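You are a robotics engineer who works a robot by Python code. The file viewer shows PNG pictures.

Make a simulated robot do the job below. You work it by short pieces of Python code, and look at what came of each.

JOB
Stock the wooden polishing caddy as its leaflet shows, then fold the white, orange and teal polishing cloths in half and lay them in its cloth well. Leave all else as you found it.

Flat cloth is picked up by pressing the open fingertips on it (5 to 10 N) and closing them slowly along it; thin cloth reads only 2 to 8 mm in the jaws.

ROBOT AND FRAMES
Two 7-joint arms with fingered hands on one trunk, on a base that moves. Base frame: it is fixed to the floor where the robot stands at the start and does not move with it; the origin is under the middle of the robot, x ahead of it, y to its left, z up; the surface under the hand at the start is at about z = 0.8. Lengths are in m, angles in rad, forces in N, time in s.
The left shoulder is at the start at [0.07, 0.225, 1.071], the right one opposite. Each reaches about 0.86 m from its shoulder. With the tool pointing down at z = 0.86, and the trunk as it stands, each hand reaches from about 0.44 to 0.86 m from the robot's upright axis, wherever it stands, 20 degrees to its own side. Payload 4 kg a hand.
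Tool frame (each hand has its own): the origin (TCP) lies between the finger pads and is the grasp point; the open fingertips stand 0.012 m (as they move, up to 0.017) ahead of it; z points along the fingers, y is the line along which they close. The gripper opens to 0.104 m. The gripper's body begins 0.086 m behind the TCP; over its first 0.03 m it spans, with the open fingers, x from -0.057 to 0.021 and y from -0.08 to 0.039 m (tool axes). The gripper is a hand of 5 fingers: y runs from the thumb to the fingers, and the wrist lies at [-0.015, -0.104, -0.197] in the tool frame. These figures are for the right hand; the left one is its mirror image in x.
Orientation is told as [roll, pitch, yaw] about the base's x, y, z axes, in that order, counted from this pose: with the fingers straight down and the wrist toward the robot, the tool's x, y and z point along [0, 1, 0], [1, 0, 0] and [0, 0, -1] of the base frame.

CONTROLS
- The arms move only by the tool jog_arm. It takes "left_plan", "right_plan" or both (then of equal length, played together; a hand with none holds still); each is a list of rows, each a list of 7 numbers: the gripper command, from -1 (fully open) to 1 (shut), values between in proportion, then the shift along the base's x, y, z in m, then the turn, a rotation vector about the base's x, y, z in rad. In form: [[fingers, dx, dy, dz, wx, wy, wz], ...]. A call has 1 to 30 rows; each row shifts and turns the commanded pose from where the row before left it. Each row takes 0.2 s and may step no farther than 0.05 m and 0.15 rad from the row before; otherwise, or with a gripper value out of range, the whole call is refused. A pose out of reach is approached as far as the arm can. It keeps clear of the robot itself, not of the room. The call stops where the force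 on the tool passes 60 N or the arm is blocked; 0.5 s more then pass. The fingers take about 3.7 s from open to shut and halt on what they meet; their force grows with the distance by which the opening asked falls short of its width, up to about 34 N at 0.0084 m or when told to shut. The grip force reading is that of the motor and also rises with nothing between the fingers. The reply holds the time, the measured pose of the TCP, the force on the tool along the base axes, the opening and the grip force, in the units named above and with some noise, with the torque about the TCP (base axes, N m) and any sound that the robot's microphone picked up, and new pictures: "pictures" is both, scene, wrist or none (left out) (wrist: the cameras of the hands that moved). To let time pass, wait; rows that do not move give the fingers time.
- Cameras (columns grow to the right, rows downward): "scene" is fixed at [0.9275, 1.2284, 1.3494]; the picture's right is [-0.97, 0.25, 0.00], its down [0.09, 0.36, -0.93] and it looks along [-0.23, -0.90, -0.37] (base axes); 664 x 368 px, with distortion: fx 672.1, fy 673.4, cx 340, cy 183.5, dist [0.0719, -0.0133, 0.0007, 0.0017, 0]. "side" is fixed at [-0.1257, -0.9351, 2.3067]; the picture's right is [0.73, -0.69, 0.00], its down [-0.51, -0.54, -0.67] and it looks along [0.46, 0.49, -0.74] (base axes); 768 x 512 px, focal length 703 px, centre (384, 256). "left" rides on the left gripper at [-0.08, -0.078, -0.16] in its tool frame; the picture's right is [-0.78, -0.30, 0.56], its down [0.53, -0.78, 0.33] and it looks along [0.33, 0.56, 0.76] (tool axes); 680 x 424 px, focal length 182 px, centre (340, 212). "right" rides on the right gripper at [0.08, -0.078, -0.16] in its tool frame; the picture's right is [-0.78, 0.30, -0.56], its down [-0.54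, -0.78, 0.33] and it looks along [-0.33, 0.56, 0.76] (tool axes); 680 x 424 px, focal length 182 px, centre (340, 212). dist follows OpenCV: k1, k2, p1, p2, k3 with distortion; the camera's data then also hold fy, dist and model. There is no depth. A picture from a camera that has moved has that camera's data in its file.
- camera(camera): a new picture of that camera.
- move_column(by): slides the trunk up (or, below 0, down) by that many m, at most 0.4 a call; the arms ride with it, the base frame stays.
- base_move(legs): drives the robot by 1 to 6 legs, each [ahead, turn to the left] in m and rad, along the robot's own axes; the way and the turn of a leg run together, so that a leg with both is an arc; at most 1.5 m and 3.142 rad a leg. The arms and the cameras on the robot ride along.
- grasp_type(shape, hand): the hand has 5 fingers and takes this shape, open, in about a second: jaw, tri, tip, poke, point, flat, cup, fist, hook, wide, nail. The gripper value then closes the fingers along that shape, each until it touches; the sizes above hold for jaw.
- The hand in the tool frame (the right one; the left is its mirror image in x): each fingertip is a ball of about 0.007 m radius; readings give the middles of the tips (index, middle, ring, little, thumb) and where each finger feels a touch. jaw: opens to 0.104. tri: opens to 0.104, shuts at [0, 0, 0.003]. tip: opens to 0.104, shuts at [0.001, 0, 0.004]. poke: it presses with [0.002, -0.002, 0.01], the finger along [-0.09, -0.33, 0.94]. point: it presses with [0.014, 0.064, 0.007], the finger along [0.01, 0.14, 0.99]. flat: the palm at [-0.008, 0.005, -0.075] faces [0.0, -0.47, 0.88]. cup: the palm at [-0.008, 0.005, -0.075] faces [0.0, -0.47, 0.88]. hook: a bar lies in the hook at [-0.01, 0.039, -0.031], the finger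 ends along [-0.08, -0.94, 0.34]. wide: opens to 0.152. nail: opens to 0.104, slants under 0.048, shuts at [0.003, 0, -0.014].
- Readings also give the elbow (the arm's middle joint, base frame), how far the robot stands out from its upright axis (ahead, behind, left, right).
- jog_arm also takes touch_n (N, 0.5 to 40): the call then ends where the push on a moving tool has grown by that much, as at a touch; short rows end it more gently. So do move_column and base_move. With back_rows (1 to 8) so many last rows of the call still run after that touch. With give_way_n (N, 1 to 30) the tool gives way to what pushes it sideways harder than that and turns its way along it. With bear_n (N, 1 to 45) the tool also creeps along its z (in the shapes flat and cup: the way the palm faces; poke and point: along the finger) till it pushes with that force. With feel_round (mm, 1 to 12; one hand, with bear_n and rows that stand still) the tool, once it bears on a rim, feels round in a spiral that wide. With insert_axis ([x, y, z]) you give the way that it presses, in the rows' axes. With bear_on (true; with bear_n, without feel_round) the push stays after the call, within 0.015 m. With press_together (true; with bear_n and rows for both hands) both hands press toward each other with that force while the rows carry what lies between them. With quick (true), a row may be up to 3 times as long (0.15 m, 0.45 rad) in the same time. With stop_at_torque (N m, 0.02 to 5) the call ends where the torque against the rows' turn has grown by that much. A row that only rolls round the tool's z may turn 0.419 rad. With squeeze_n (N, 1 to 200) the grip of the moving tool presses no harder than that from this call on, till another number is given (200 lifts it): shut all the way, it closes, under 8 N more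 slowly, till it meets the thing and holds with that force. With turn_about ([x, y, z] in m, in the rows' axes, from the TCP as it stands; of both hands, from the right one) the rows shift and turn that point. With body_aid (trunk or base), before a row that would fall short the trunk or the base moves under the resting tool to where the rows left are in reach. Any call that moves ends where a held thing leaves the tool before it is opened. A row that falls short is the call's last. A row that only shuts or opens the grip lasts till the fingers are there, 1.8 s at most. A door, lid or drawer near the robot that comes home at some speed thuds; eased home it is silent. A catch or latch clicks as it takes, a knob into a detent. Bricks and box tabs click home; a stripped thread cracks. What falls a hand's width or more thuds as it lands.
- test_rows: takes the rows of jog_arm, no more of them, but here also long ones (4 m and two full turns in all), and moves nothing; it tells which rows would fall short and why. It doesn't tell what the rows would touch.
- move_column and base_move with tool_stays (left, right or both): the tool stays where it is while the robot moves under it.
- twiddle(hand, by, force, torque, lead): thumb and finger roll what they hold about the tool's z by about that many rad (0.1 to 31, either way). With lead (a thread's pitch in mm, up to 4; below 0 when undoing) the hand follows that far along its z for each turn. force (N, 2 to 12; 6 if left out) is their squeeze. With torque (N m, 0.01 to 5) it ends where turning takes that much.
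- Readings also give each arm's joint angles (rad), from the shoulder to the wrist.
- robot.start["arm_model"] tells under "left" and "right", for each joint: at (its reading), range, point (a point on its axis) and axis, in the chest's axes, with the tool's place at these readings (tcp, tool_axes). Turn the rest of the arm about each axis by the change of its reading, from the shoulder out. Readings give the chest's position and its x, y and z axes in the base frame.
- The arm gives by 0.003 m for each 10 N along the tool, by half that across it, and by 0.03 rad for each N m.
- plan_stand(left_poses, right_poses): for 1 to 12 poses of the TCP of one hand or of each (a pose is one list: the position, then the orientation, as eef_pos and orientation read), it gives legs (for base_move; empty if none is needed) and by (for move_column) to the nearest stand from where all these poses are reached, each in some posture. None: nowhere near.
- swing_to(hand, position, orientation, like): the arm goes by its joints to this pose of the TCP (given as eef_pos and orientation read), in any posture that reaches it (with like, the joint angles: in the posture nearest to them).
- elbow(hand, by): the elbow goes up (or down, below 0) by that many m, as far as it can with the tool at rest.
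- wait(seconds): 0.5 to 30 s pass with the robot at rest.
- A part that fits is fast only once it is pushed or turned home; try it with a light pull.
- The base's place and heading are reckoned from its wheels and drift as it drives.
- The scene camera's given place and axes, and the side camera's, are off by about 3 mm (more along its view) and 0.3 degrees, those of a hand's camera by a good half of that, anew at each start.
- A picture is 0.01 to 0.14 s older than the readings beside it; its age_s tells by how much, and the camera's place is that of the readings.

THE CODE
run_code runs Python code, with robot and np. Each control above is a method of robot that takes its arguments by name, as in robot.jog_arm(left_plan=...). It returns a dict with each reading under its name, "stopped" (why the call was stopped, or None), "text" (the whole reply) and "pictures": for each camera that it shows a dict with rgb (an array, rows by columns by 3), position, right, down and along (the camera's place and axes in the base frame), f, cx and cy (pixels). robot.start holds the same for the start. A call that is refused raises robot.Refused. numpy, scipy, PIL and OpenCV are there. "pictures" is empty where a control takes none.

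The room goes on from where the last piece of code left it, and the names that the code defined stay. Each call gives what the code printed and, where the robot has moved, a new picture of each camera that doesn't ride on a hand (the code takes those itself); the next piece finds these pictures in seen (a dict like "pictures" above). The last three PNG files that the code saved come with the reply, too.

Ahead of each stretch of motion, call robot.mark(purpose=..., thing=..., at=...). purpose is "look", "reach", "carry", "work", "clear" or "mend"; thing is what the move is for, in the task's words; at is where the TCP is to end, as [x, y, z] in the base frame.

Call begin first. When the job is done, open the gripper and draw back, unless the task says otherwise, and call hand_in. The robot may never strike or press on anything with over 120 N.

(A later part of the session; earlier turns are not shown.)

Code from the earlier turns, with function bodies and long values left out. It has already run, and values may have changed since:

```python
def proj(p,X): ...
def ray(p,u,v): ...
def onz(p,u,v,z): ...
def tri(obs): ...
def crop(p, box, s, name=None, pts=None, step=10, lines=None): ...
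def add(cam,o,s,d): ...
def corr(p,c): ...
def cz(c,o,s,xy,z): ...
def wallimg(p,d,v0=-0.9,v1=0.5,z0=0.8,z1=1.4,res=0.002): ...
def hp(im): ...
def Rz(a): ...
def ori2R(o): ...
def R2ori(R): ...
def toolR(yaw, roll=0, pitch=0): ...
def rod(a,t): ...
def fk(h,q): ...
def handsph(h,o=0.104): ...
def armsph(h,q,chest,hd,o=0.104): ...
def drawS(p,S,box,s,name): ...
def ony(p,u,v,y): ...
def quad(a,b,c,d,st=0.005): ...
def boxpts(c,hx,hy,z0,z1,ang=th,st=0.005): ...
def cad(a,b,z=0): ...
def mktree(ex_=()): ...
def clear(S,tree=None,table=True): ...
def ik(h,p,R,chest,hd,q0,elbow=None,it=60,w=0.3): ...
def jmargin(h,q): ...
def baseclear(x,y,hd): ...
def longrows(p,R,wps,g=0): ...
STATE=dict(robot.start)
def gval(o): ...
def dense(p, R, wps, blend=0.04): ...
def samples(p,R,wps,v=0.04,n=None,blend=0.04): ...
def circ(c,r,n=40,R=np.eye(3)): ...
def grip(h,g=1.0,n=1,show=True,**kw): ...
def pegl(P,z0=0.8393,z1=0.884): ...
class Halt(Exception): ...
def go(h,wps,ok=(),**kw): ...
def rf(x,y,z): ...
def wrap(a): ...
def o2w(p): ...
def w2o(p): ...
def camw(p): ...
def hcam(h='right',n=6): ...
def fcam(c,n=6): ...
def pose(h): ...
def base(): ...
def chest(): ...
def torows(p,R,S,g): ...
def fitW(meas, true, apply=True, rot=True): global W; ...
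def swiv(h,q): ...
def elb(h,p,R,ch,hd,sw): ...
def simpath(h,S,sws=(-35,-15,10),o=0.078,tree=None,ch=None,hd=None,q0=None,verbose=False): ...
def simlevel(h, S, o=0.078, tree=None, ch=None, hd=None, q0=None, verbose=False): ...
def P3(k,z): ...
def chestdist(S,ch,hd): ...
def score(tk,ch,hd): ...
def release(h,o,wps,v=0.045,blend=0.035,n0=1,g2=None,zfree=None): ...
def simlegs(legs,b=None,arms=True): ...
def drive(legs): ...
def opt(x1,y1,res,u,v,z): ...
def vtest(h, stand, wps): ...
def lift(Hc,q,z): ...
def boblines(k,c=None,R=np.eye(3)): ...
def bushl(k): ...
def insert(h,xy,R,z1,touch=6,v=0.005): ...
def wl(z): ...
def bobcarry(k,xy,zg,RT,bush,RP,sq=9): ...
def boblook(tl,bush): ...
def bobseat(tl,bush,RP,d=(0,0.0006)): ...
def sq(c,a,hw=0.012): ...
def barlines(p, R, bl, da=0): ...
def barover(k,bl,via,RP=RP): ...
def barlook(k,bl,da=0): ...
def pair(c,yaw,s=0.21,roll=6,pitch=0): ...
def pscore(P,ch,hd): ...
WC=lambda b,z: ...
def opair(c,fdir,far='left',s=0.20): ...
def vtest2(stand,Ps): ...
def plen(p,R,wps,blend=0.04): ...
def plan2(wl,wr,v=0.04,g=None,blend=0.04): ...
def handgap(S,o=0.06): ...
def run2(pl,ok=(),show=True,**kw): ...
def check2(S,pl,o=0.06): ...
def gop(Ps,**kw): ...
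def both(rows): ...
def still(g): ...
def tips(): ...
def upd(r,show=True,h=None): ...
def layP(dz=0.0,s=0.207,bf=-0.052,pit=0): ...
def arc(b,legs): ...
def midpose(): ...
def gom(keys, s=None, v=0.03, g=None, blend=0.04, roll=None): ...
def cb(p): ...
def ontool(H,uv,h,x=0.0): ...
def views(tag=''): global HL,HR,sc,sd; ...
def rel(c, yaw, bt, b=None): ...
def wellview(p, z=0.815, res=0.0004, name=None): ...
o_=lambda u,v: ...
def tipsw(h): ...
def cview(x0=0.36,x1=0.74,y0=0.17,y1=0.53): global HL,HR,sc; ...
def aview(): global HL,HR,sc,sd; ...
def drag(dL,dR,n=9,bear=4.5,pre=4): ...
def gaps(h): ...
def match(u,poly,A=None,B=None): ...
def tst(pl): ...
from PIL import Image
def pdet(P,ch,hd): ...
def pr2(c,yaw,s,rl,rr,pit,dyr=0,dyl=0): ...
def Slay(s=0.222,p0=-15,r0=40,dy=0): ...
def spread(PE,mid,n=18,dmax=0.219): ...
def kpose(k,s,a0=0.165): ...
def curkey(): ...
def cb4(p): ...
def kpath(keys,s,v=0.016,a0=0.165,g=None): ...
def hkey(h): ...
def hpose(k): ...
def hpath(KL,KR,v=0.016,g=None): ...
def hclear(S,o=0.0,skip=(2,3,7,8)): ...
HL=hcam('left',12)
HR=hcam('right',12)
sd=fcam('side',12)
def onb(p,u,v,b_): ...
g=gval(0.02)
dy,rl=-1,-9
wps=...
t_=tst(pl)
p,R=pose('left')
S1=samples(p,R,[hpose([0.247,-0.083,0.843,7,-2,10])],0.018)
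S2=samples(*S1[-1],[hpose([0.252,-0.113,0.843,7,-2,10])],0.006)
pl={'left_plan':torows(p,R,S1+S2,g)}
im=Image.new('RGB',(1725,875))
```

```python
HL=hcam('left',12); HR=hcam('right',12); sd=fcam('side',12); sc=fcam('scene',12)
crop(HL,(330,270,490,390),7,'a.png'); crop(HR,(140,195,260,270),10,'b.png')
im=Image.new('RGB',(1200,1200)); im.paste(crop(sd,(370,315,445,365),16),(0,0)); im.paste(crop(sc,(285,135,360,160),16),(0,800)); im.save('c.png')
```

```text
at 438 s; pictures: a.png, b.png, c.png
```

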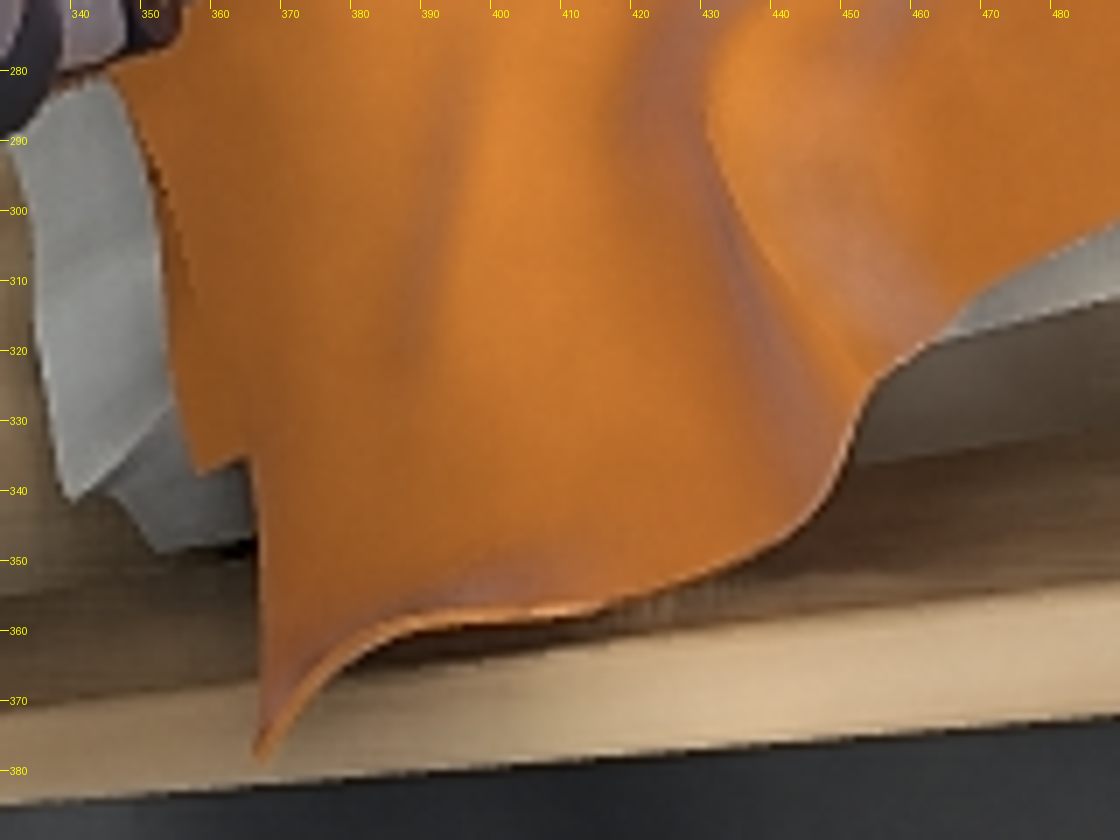

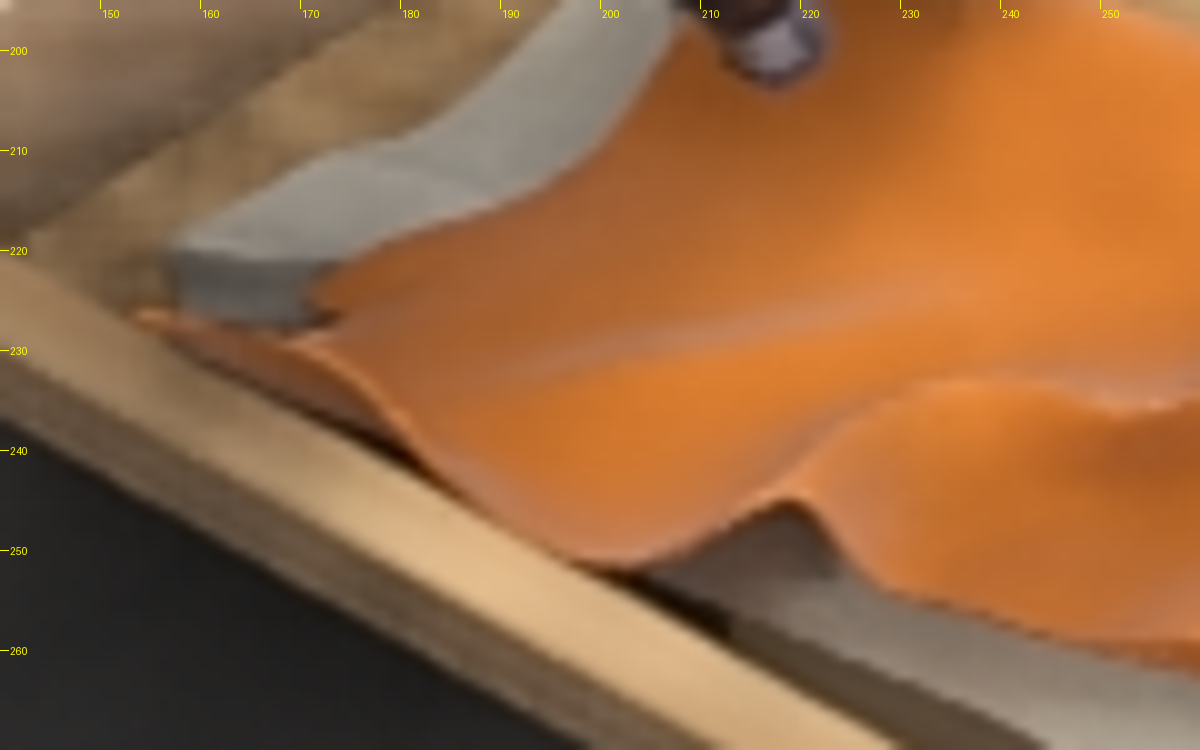

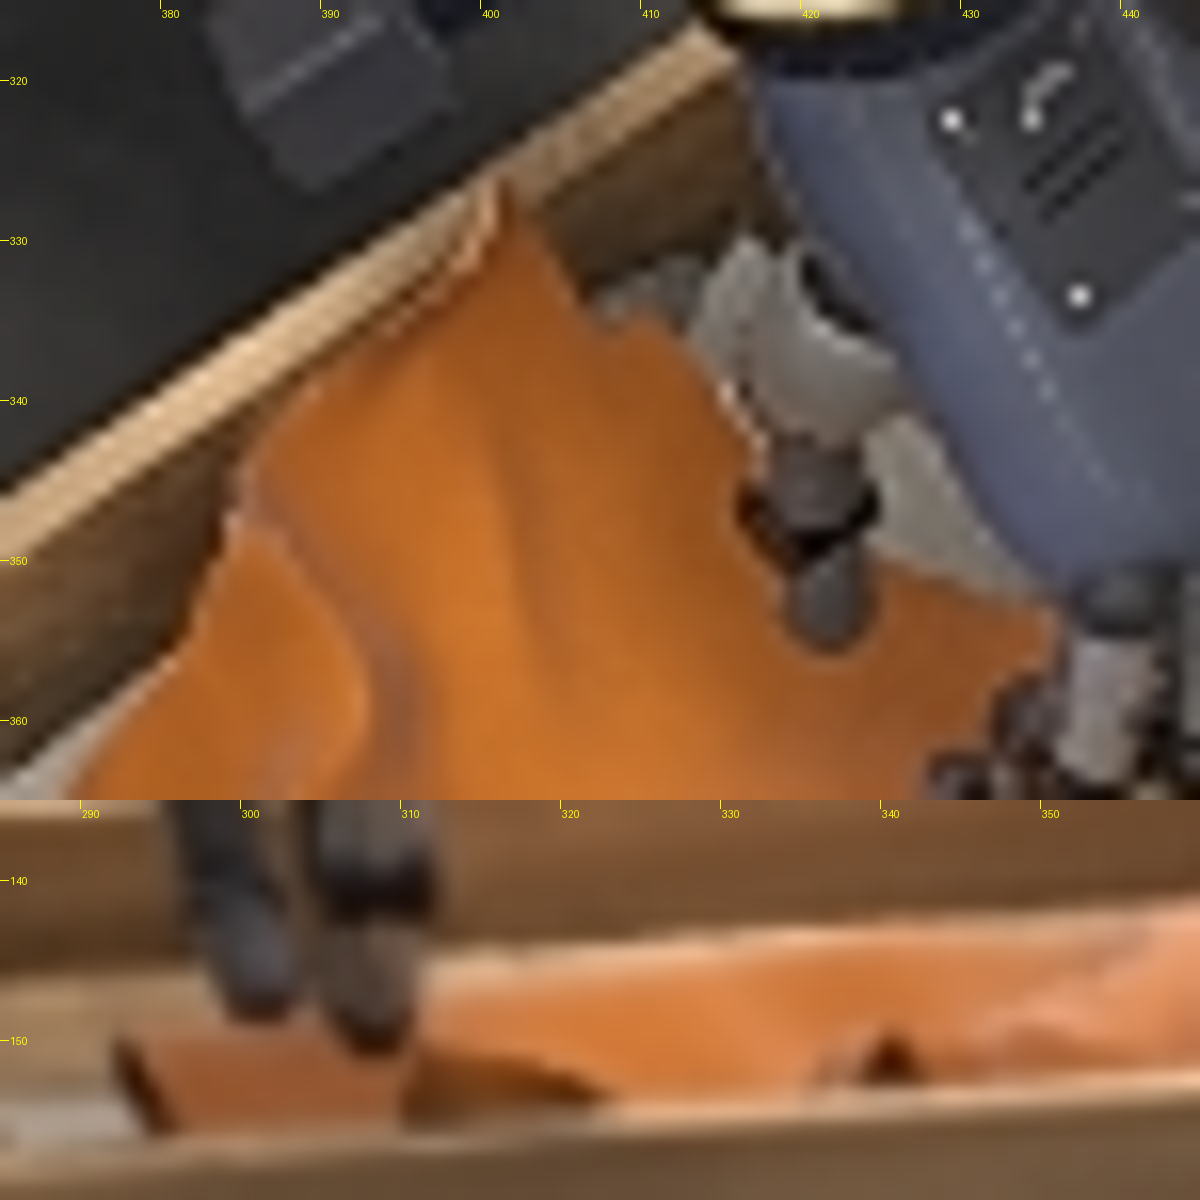

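```python
F={'tip':[(HL,(367,378.7)),(HR,(153,226.3)),(sd,(401.3,326)),(sc,(310.3,150.8))],
'h1':[(HL,(388,359.5)),(HR,(171,229.5)),(sc,(317,151.2))],
'arch':[(HL,(454,325)),(HR,(218.5,244.5)),(sc,(340.7,149.5))],
'bot':[(HL,(358.3,338)),(HR,(170.5,224.5))],
'TR':[(HR,(320,288)),(sd,(343.5,390))],'BR':[(HR,(331,290)),(sd,(342,401.5))]}
for k,o in F.items():
    B_,e=tri(o); print(k,np.round(cb4(B_),4),e)
for uv,b_ in[((313,151),-0.013),((317,151.2),-0.014),((320,152.3),-0.013),((323,153.7),-0.011)]: print(uv,np.round(onb(sc,*uv,b_),4))
crop(HR,(280,230,360,310),10,'b.png'); crop(sd,(330,375,390,435),14,'c.png')
```

```text
tip [ 0.256  -0.007   0.8631] [[0.0, -0.3], [1.0, 1.0], [0.5, -1.1], [-0.1, -0.4]]
h1 [ 0.2382 -0.0148  0.8586] [[-1.4, 0.7], [2.7, 1.7], [0.4, -0.5]]
arch [ 0.1834 -0.0277  0.8541] [[0.3, 0.2], [0.5, 0.2], [-0.8, -0.2]]
bot [ 0.269  -0.0261  0.8346] [[0.0, -0.0], [-0.1, -0.0]]
TR [ 0.0363 -0.0469  0.8332] [[-0.1, -0.2], [-0.3, 0.1]]
BR [ 0.0194 -0.059   0.8133] [[-0.4, -0.6], [-0.9, 0.2]]
(313, 151) [ 0.2487 -0.013   0.8592]
(317, 151.2) [ 0.2394 -0.014   0.8578]
(320, 152.3) [ 0.2326 -0.013   0.855 ]
(323, 153.7) [ 0.226  -0.011   0.8519]
at 438 s; pictures: b.png, c.png
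```

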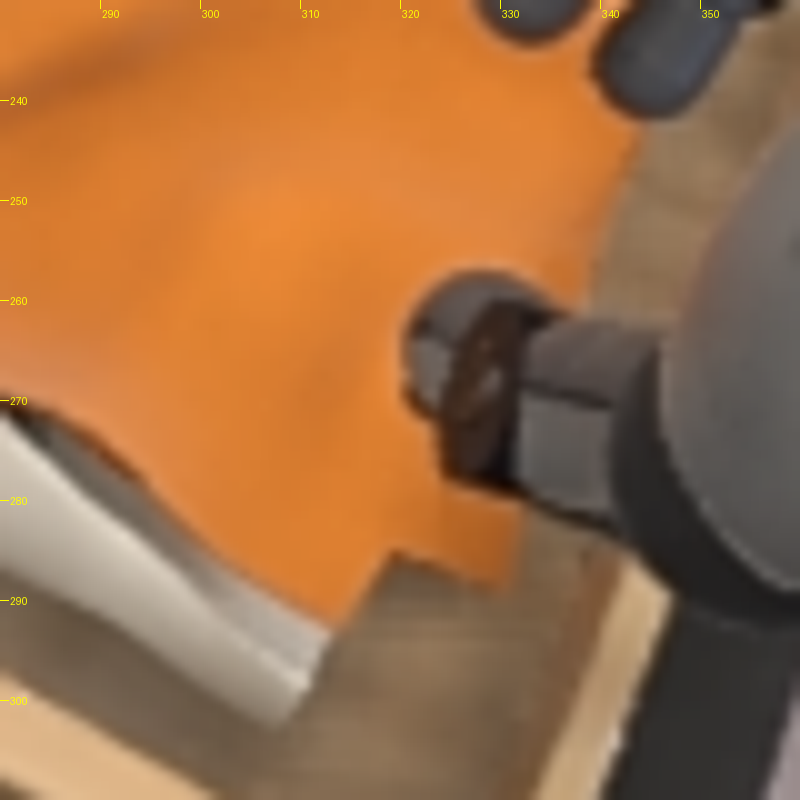

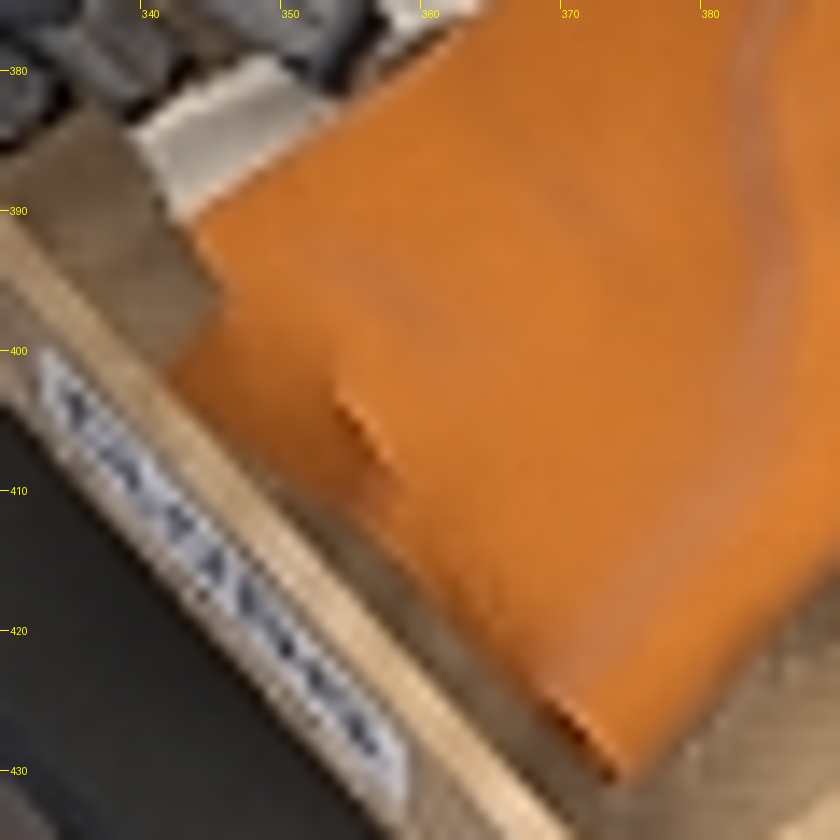

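```python
p,R=pose('left')
S1=samples(p,R,[(*hpose([0.25,-0.10,0.856,7,-2,10]),0.01),(*hpose([0.246,-0.068,0.855,7,-1.5,10]),0.01),hpose([0.246,-0.068,0.8365,7,-1.5,10])],0.011)
pl={'left_plan':torows(p,R,S1,g)}; print(len(S1),tst(pl)); hclear({'left':S1},0.02)
r=upd(robot.jog_arm(**pl),True,'left'); print([cb(t) for t in tipsw('left')],STATE.get('left_touch'))
print(r['text'][:900])
```

```text
8 ['every row is in reach']
left (np.float64(0.021), 'sph', np.int64(12), 'row', 7)
left pos [ 0.62   -0.2553  0.8368] ori [ -1.4   9.7 -86.3] F [-0.1, 0.1, 1.1] open 0.0206 grip 0.1
t 440.0 stopped: None []
[array([ 0.239, -0.086,  0.83 ]), array([ 0.257, -0.082,  0.83 ]), array([ 0.244, -0.05 ,  0.837])] None
clock: 440.0
left_eef_pos: [0.638, -0.3169, 0.8368]
left_orientation: [-0.024, 0.169, -1.606]
left_wrist_force: [-0.1, 0.1, 1.1]
left_moment: [-0.08, 0.12, 0.23]
left_opening: 0.0206
left_finger_force: 0.1
left_shape: tri
left_fingertips: [[-0.0096, 0.0174, 0.0043], [0.0083, 0.0164, 0.0041], [0.0254, -0.0065, -0.0548], [0.0358, -0.008, -0.0625], [-0.0002, -0.0178, 0.0028]]
left_joint angles: [1.63, 0.962, -2.131, 1.456, 1.635, -0.592, 0.127]
left_elbow: [0.675, 0.025, 1.196]
right_eef_pos: [0.4377, -0.2754, 0.937]
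right_orientation: [0.384, -0.127, -1.611]
right_wrist_force: [0.5, 0.4, 1.6]
right_moment: [0.21, 0.23, 0.06]
right_opening: 0.024
right_finger_force: 0.0
right_shape: tri
right_fingertips: [[0.0092, 0.02, 0.0037], [-0.0085, 0.0194, 0.0035], [-0.0248, -0.0065, -0.0561], [-0.0357, -0.0082, -0.0625], [0.0, -0.0197, 0.0037]]
right_joint angles: [1.166, -0.082, -1.525, 1.717, 0.31
at 440 s; pictures: scene, side
```

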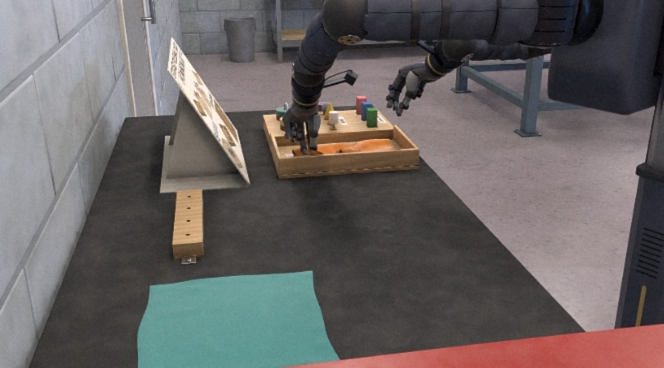

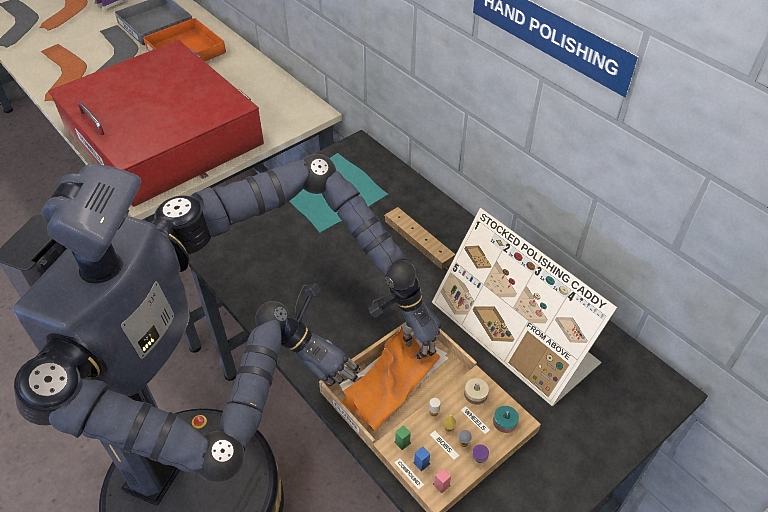

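```python
HR0=hcam('right'); sd0=fcam('side')
p,R=pose('left')
S1=samples(p,R,[(*hpose([0.2465,-0.070,0.835,7,-1.5,10]),0.001),hpose([0.249,-0.080,0.835,7,-1.5,10])],0.005)
pl={'left_plan':torows(p,R,S1,g)}
r=upd(robot.jog_arm(**pl),True,'left'); print([cb(t) for t in tipsw('left')],STATE.get('left_touch'))
HR=hcam('right'); sd=fcam('side'); HL=hcam('left')
im=Image.new('RGB',(1200,1400)); im.paste(crop(HR0,(140,175,260,245),10),(0,0)); im.paste(crop(HR,(140,175,260,245),10),(0,700)); im.save('a.png')
im=Image.new('RGB',(1200,1400)); im.paste(crop(sd0,(370,315,460,368),13),(0,0)); im.paste(crop(sd,(370,315,460,368),13),(0,700)); im.save('b.png')
```

```text
left pos [ 0.6217 -0.2677  0.8347] ori [ -1.3  10.2 -86.8] F [0.2, 0.5, -2.0] open 0.0206 grip 0.1
t 441.4 stopped: None []
[array([ 0.242, -0.098,  0.828]), array([ 0.259, -0.095,  0.828]), array([ 0.247, -0.062,  0.835])] None
at 441 s; pictures: scene, side, a.png, b.png
```

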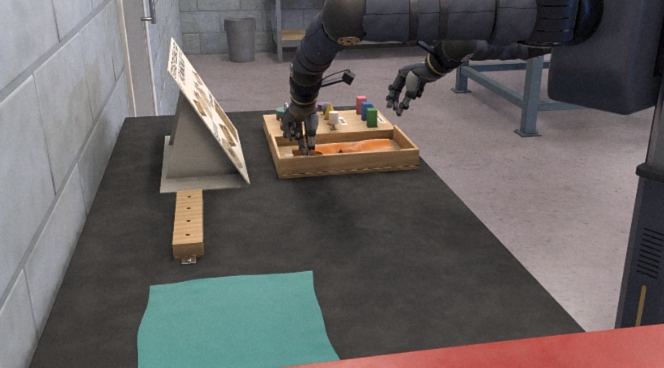

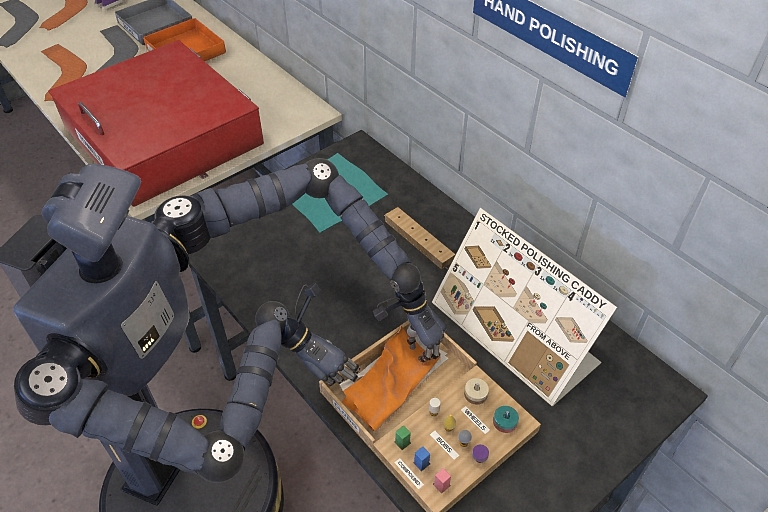

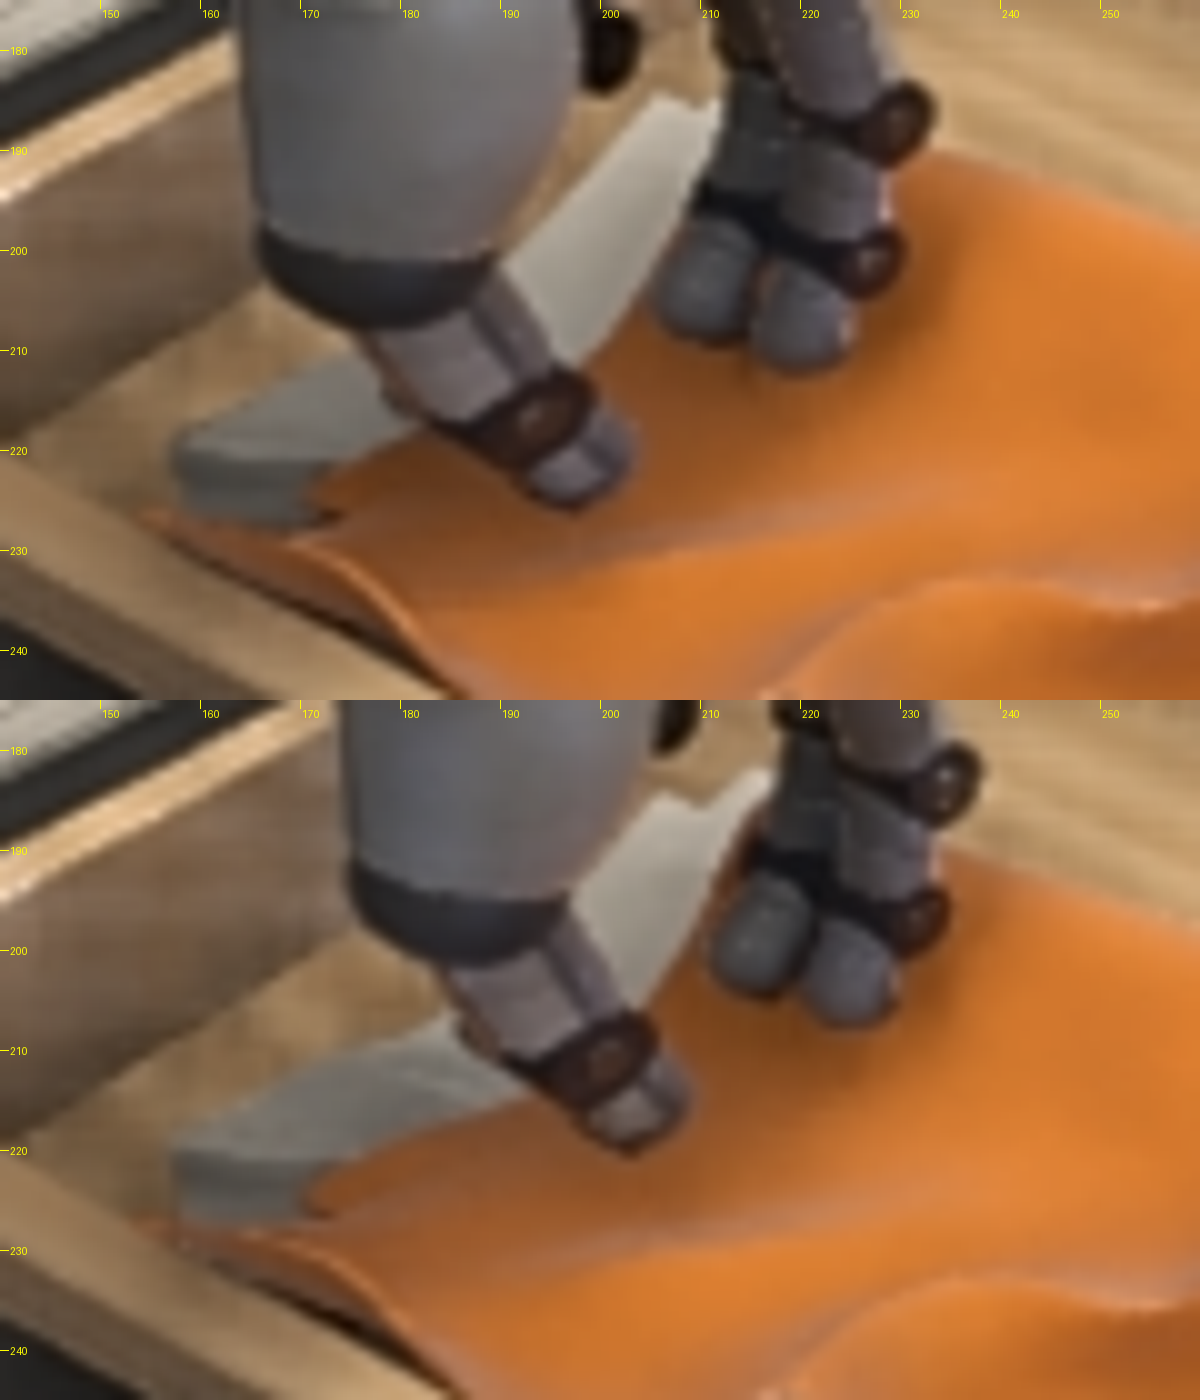

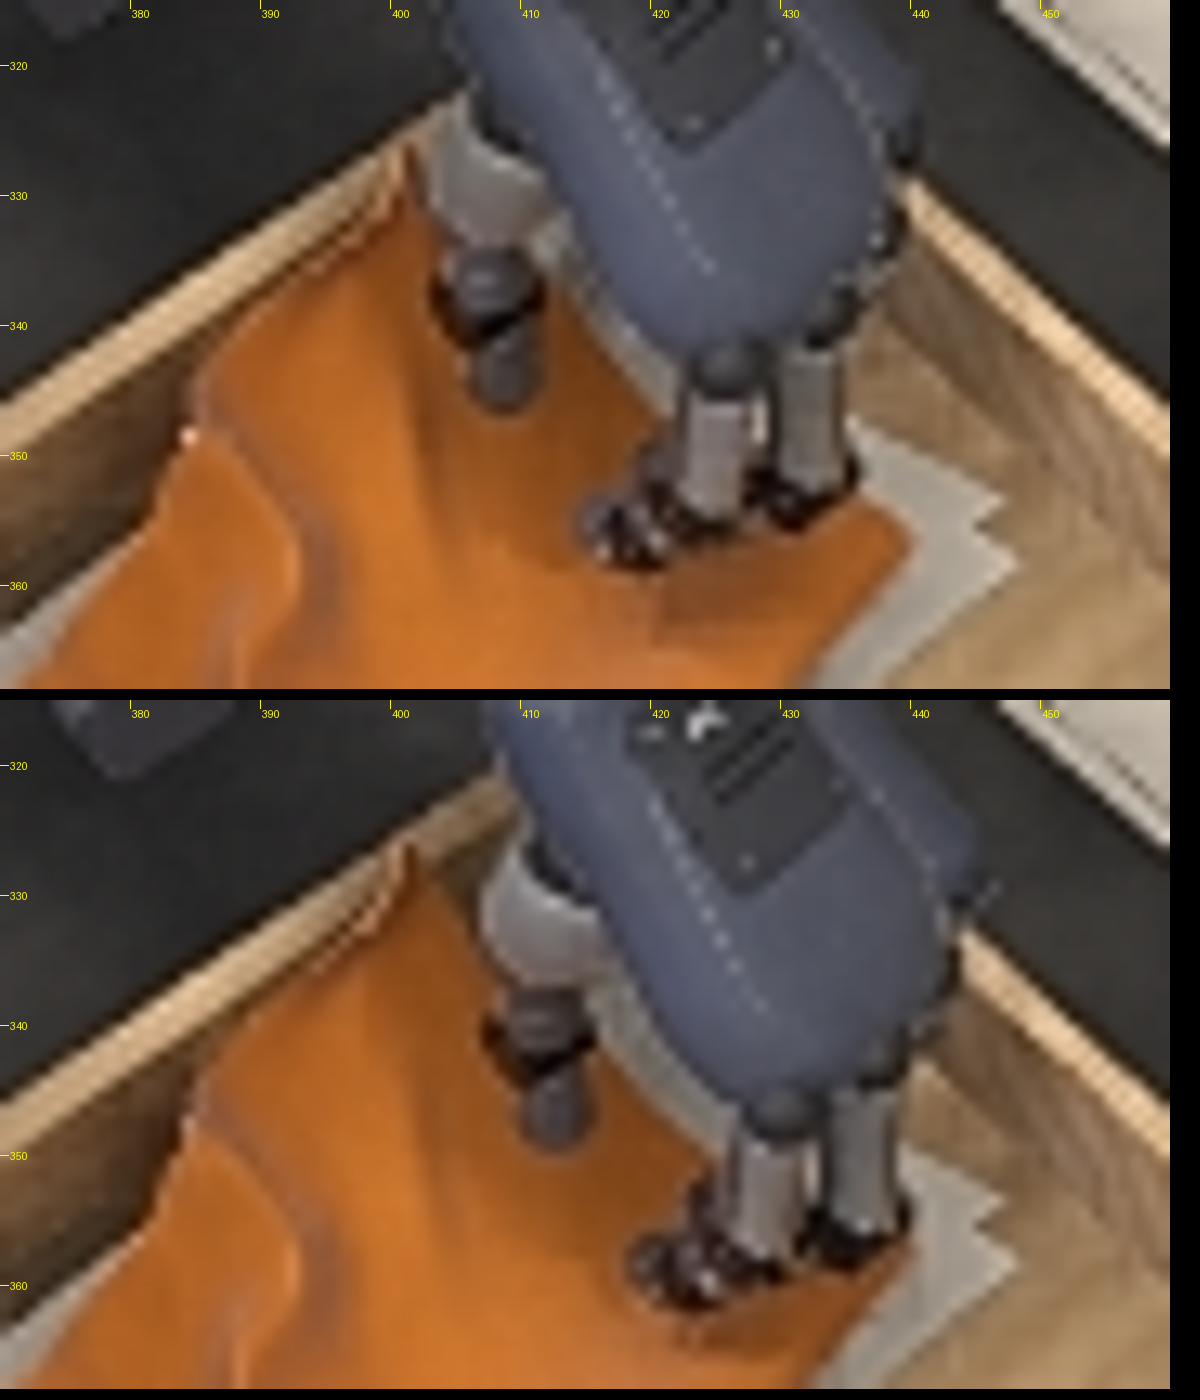

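```python
p,R=pose('left'); k0=hkey('left')
S1=samples(p,R,[hpose(k0+[0.002,-0.010,0,0,0,0])],0.005)
pl={'left_plan':[still(g)]*4+torows(p,R,S1,g)}
r=upd(robot.jog_arm(**pl,bear_n=4),True,'left'); print([cb(t) for t in tipsw('left')],STATE.get('left_touch'),np.round(hkey('left'),4))
HR=hcam('right'); sd=fcam('side'); HL=hcam('left')
im=Image.new('RGB',(1200,1400)); im.paste(crop(HR0,(140,175,260,245),10),(0,0)); im.paste(crop(HR,(140,175,260,245),10),(0,700)); im.save('a.png')
im=Image.new('RGB',(1200,1400)); im.paste(crop(sd0,(370,315,460,368),13),(0,0)); im.paste(crop(sd,(370,315,460,368),13),(0,700)); im.save('b.png')
```

```text
left pos [ 0.6216 -0.2761  0.8283] ori [ -1.3  10.  -86.7] F [-0.3, 2.2, 6.5] open 0.0192 grip 0.0
t 443.5 stopped: None []
[array([ 0.243, -0.104,  0.822]), array([ 0.261, -0.102,  0.823]), array([ 0.247, -0.071,  0.829])] None [ 0.2498 -0.0886  0.8283  6.72   -1.3178 10.0268]
at 444 s; pictures: scene, side, a.png, b.png
```

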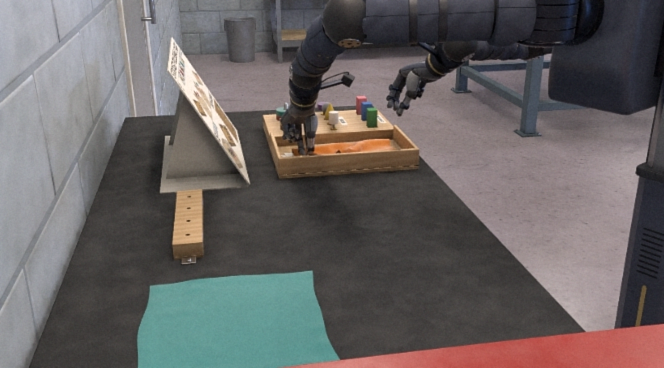

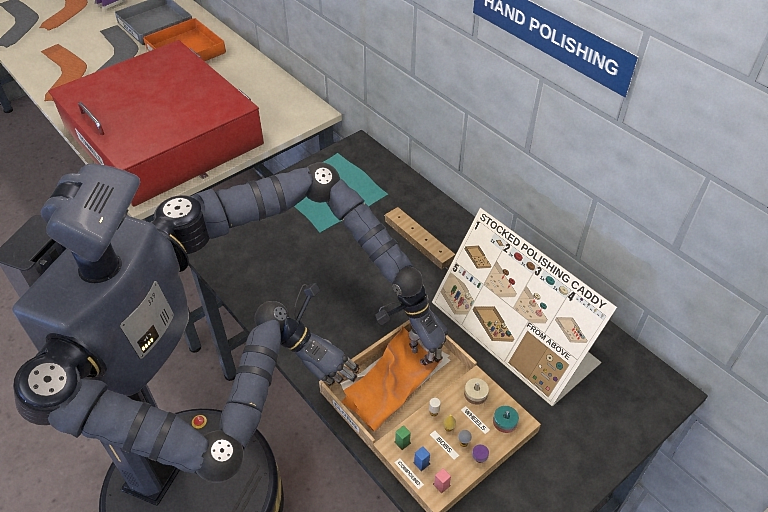

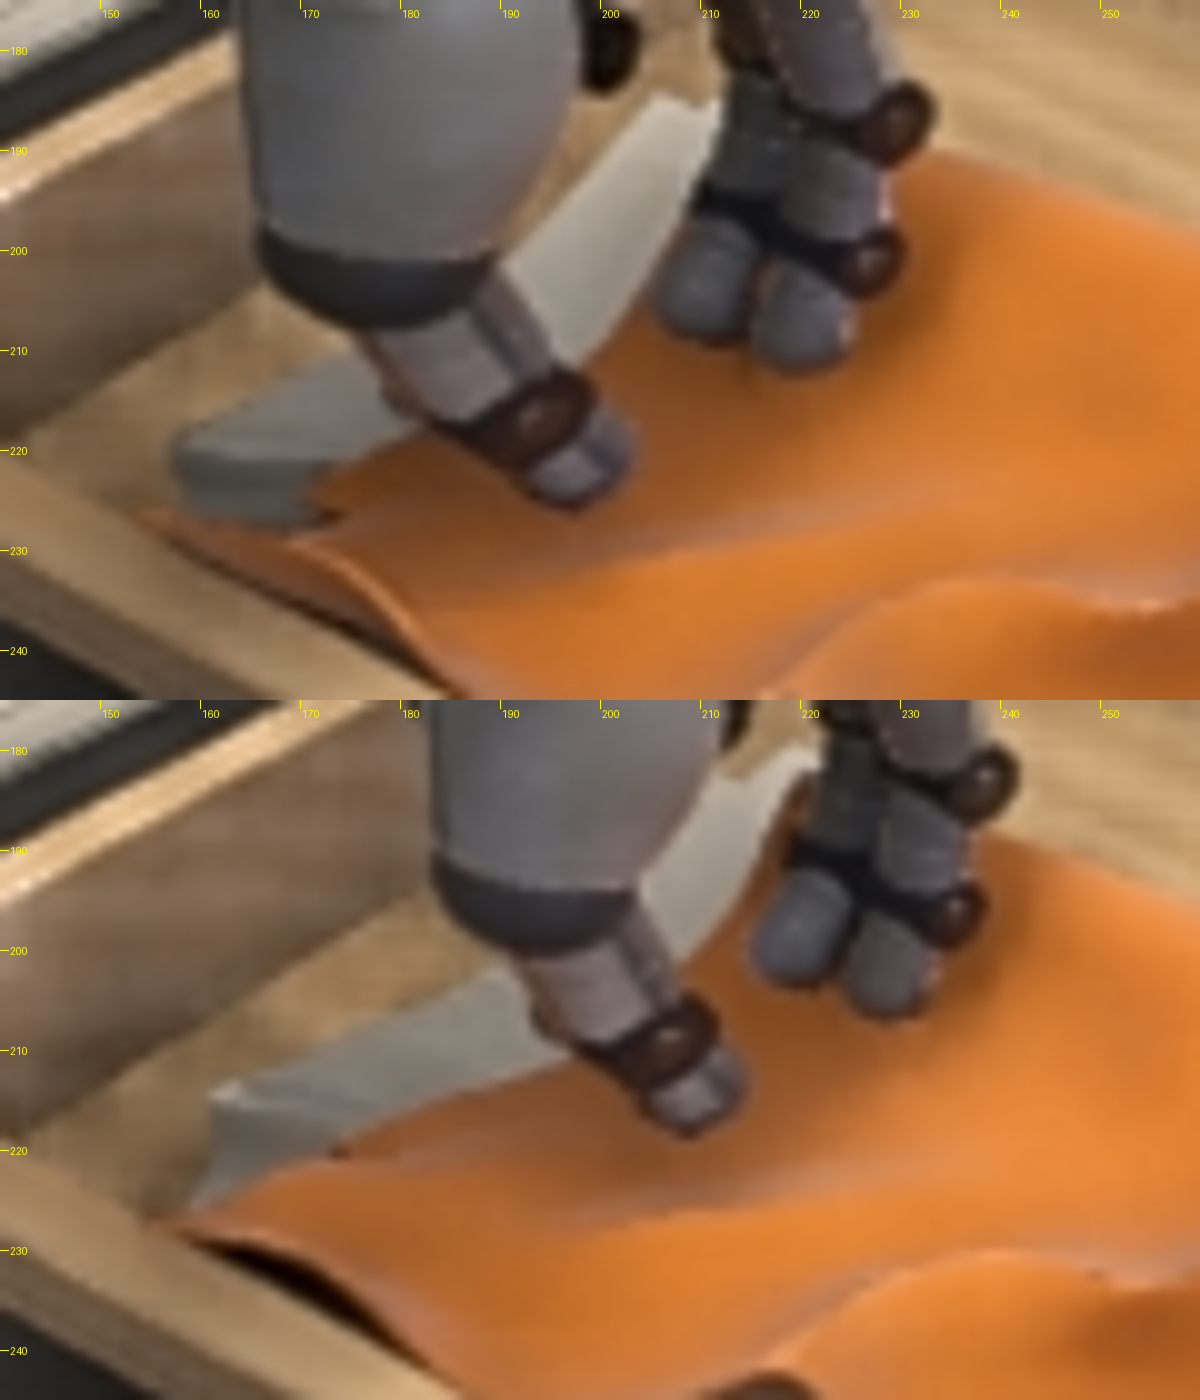

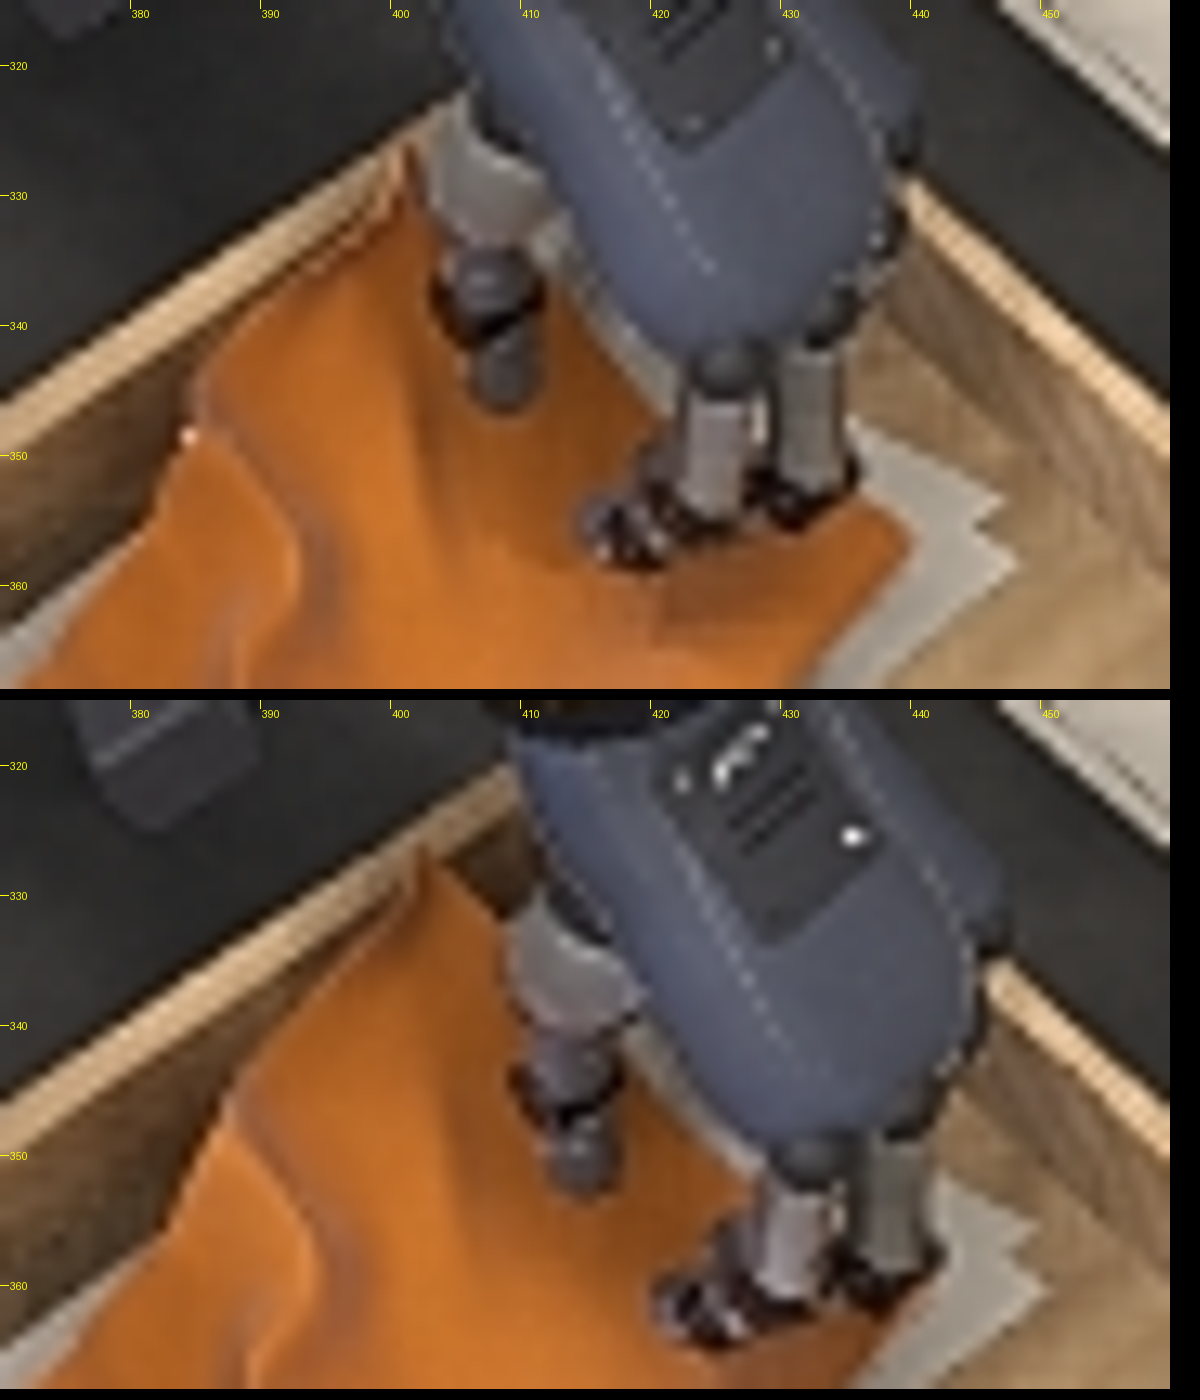

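```python
k0=hkey('left'); kr=hkey('right')
KL=[k0+[0,0.002,0.025,0,0,0],(0.248,-0.06,0.882,5,-3,16),(0.246,-0.028,0.892,3,-4,20)]
KR=[kr+[0.002,0.001,-0.012,0,-2,0],(0.05,-0.056,0.895,4,13,-8),(0.052,-0.054,0.872,2,8,-9)]
S,pl=hpath(KL,KR,v=0.016,g=gval(0.024)); check2(S,pl,0.024); hclear(S,0.024)
```

```text
8 rows ['every row is in reach'] gap 0.063
sw -20 hand 0.019 (sph 3,row 0) arm 0.156 (sph 27,row 0) jm 0.61 (j6,row 7) err 0.0000 D 0.50..0.52
sw -20 hand 0.018 (sph 2,row 7) arm 0.165 (sph 27,row 7) jm 0.12 (j2,row 7) err 0.0000 D 0.45..0.52
left (np.float64(0.0358), 'sph', np.int64(4), 'row', 6)
right (np.float64(0.0229), 'sph', np.int64(4), 'row', 7)
at 444 s; pictures: scene, side
```

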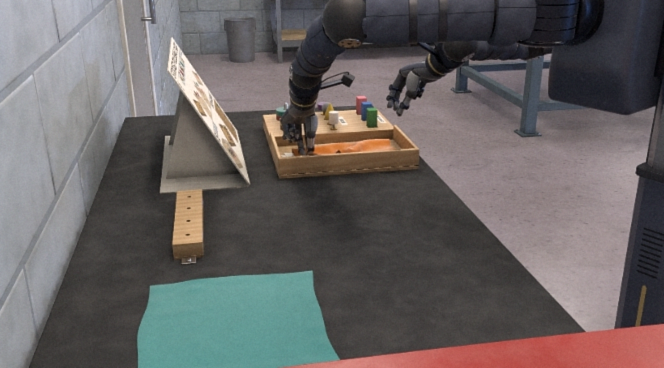

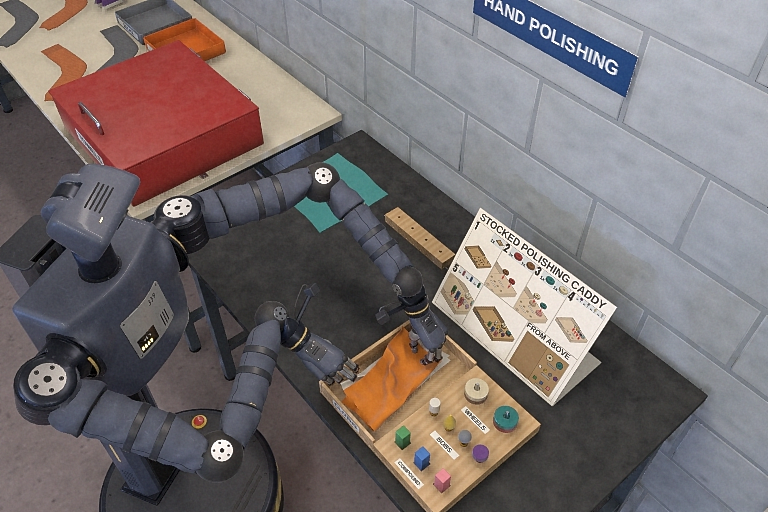

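```python
HRa=hcam('right',10)
KR2=KR+[(0.052,-0.054,0.833,2,6,-9)]; KL2=KL+[(0.246,-0.026,0.852,3,-4,22)]
S_,pl2=hpath(KL2,KR2,v=0.016,g=gval(0.024)); print(tst(pl2)); hclear(S_,0.024)
robot.mark(purpose='mend',thing='orange cloth (take both top corners)',at=[float(a) for a in w2o(S['left'][-1][0])])
r=run2(pl)
HL=hcam('left',10); HR=hcam('right',10); sd=fcam('side',10); sc=fcam('scene',10)
crop(HL,(290,150,650,330),3.5,'a.png',step=20); crop(HR,(90,130,400,330),4,'b.png',step=20)
im=Image.new('RGB',(1300,1200)); im.paste(crop(sd,(320,315,450,405),10),(0,0)); im.paste(crop(sc,(285,130,415,160),10),(0,900)); im.save('c.png')
```

```text
['every row is in reach']
left (np.float64(-0.0027), 'sph', np.int64(4), 'row', 10)
right (np.float64(-0.0064), 'sph', np.int64(12), 'row', 10)
left pos [ 0.6219 -0.2158  0.8893] ori [ -4.2  20.2 -90.6] F [-1.0, -1.4, 0.7] open 0.0246 grip 0.1
right pos [ 0.4267 -0.2304  0.8711] ori [  7.9  -8.8 -91.3] F [1.1, 0.2, 1.1] open 0.024 grip 0.0
t 445.7 stopped: None []
at 446 s; pictures: scene, side, a.png, b.png, c.png
```

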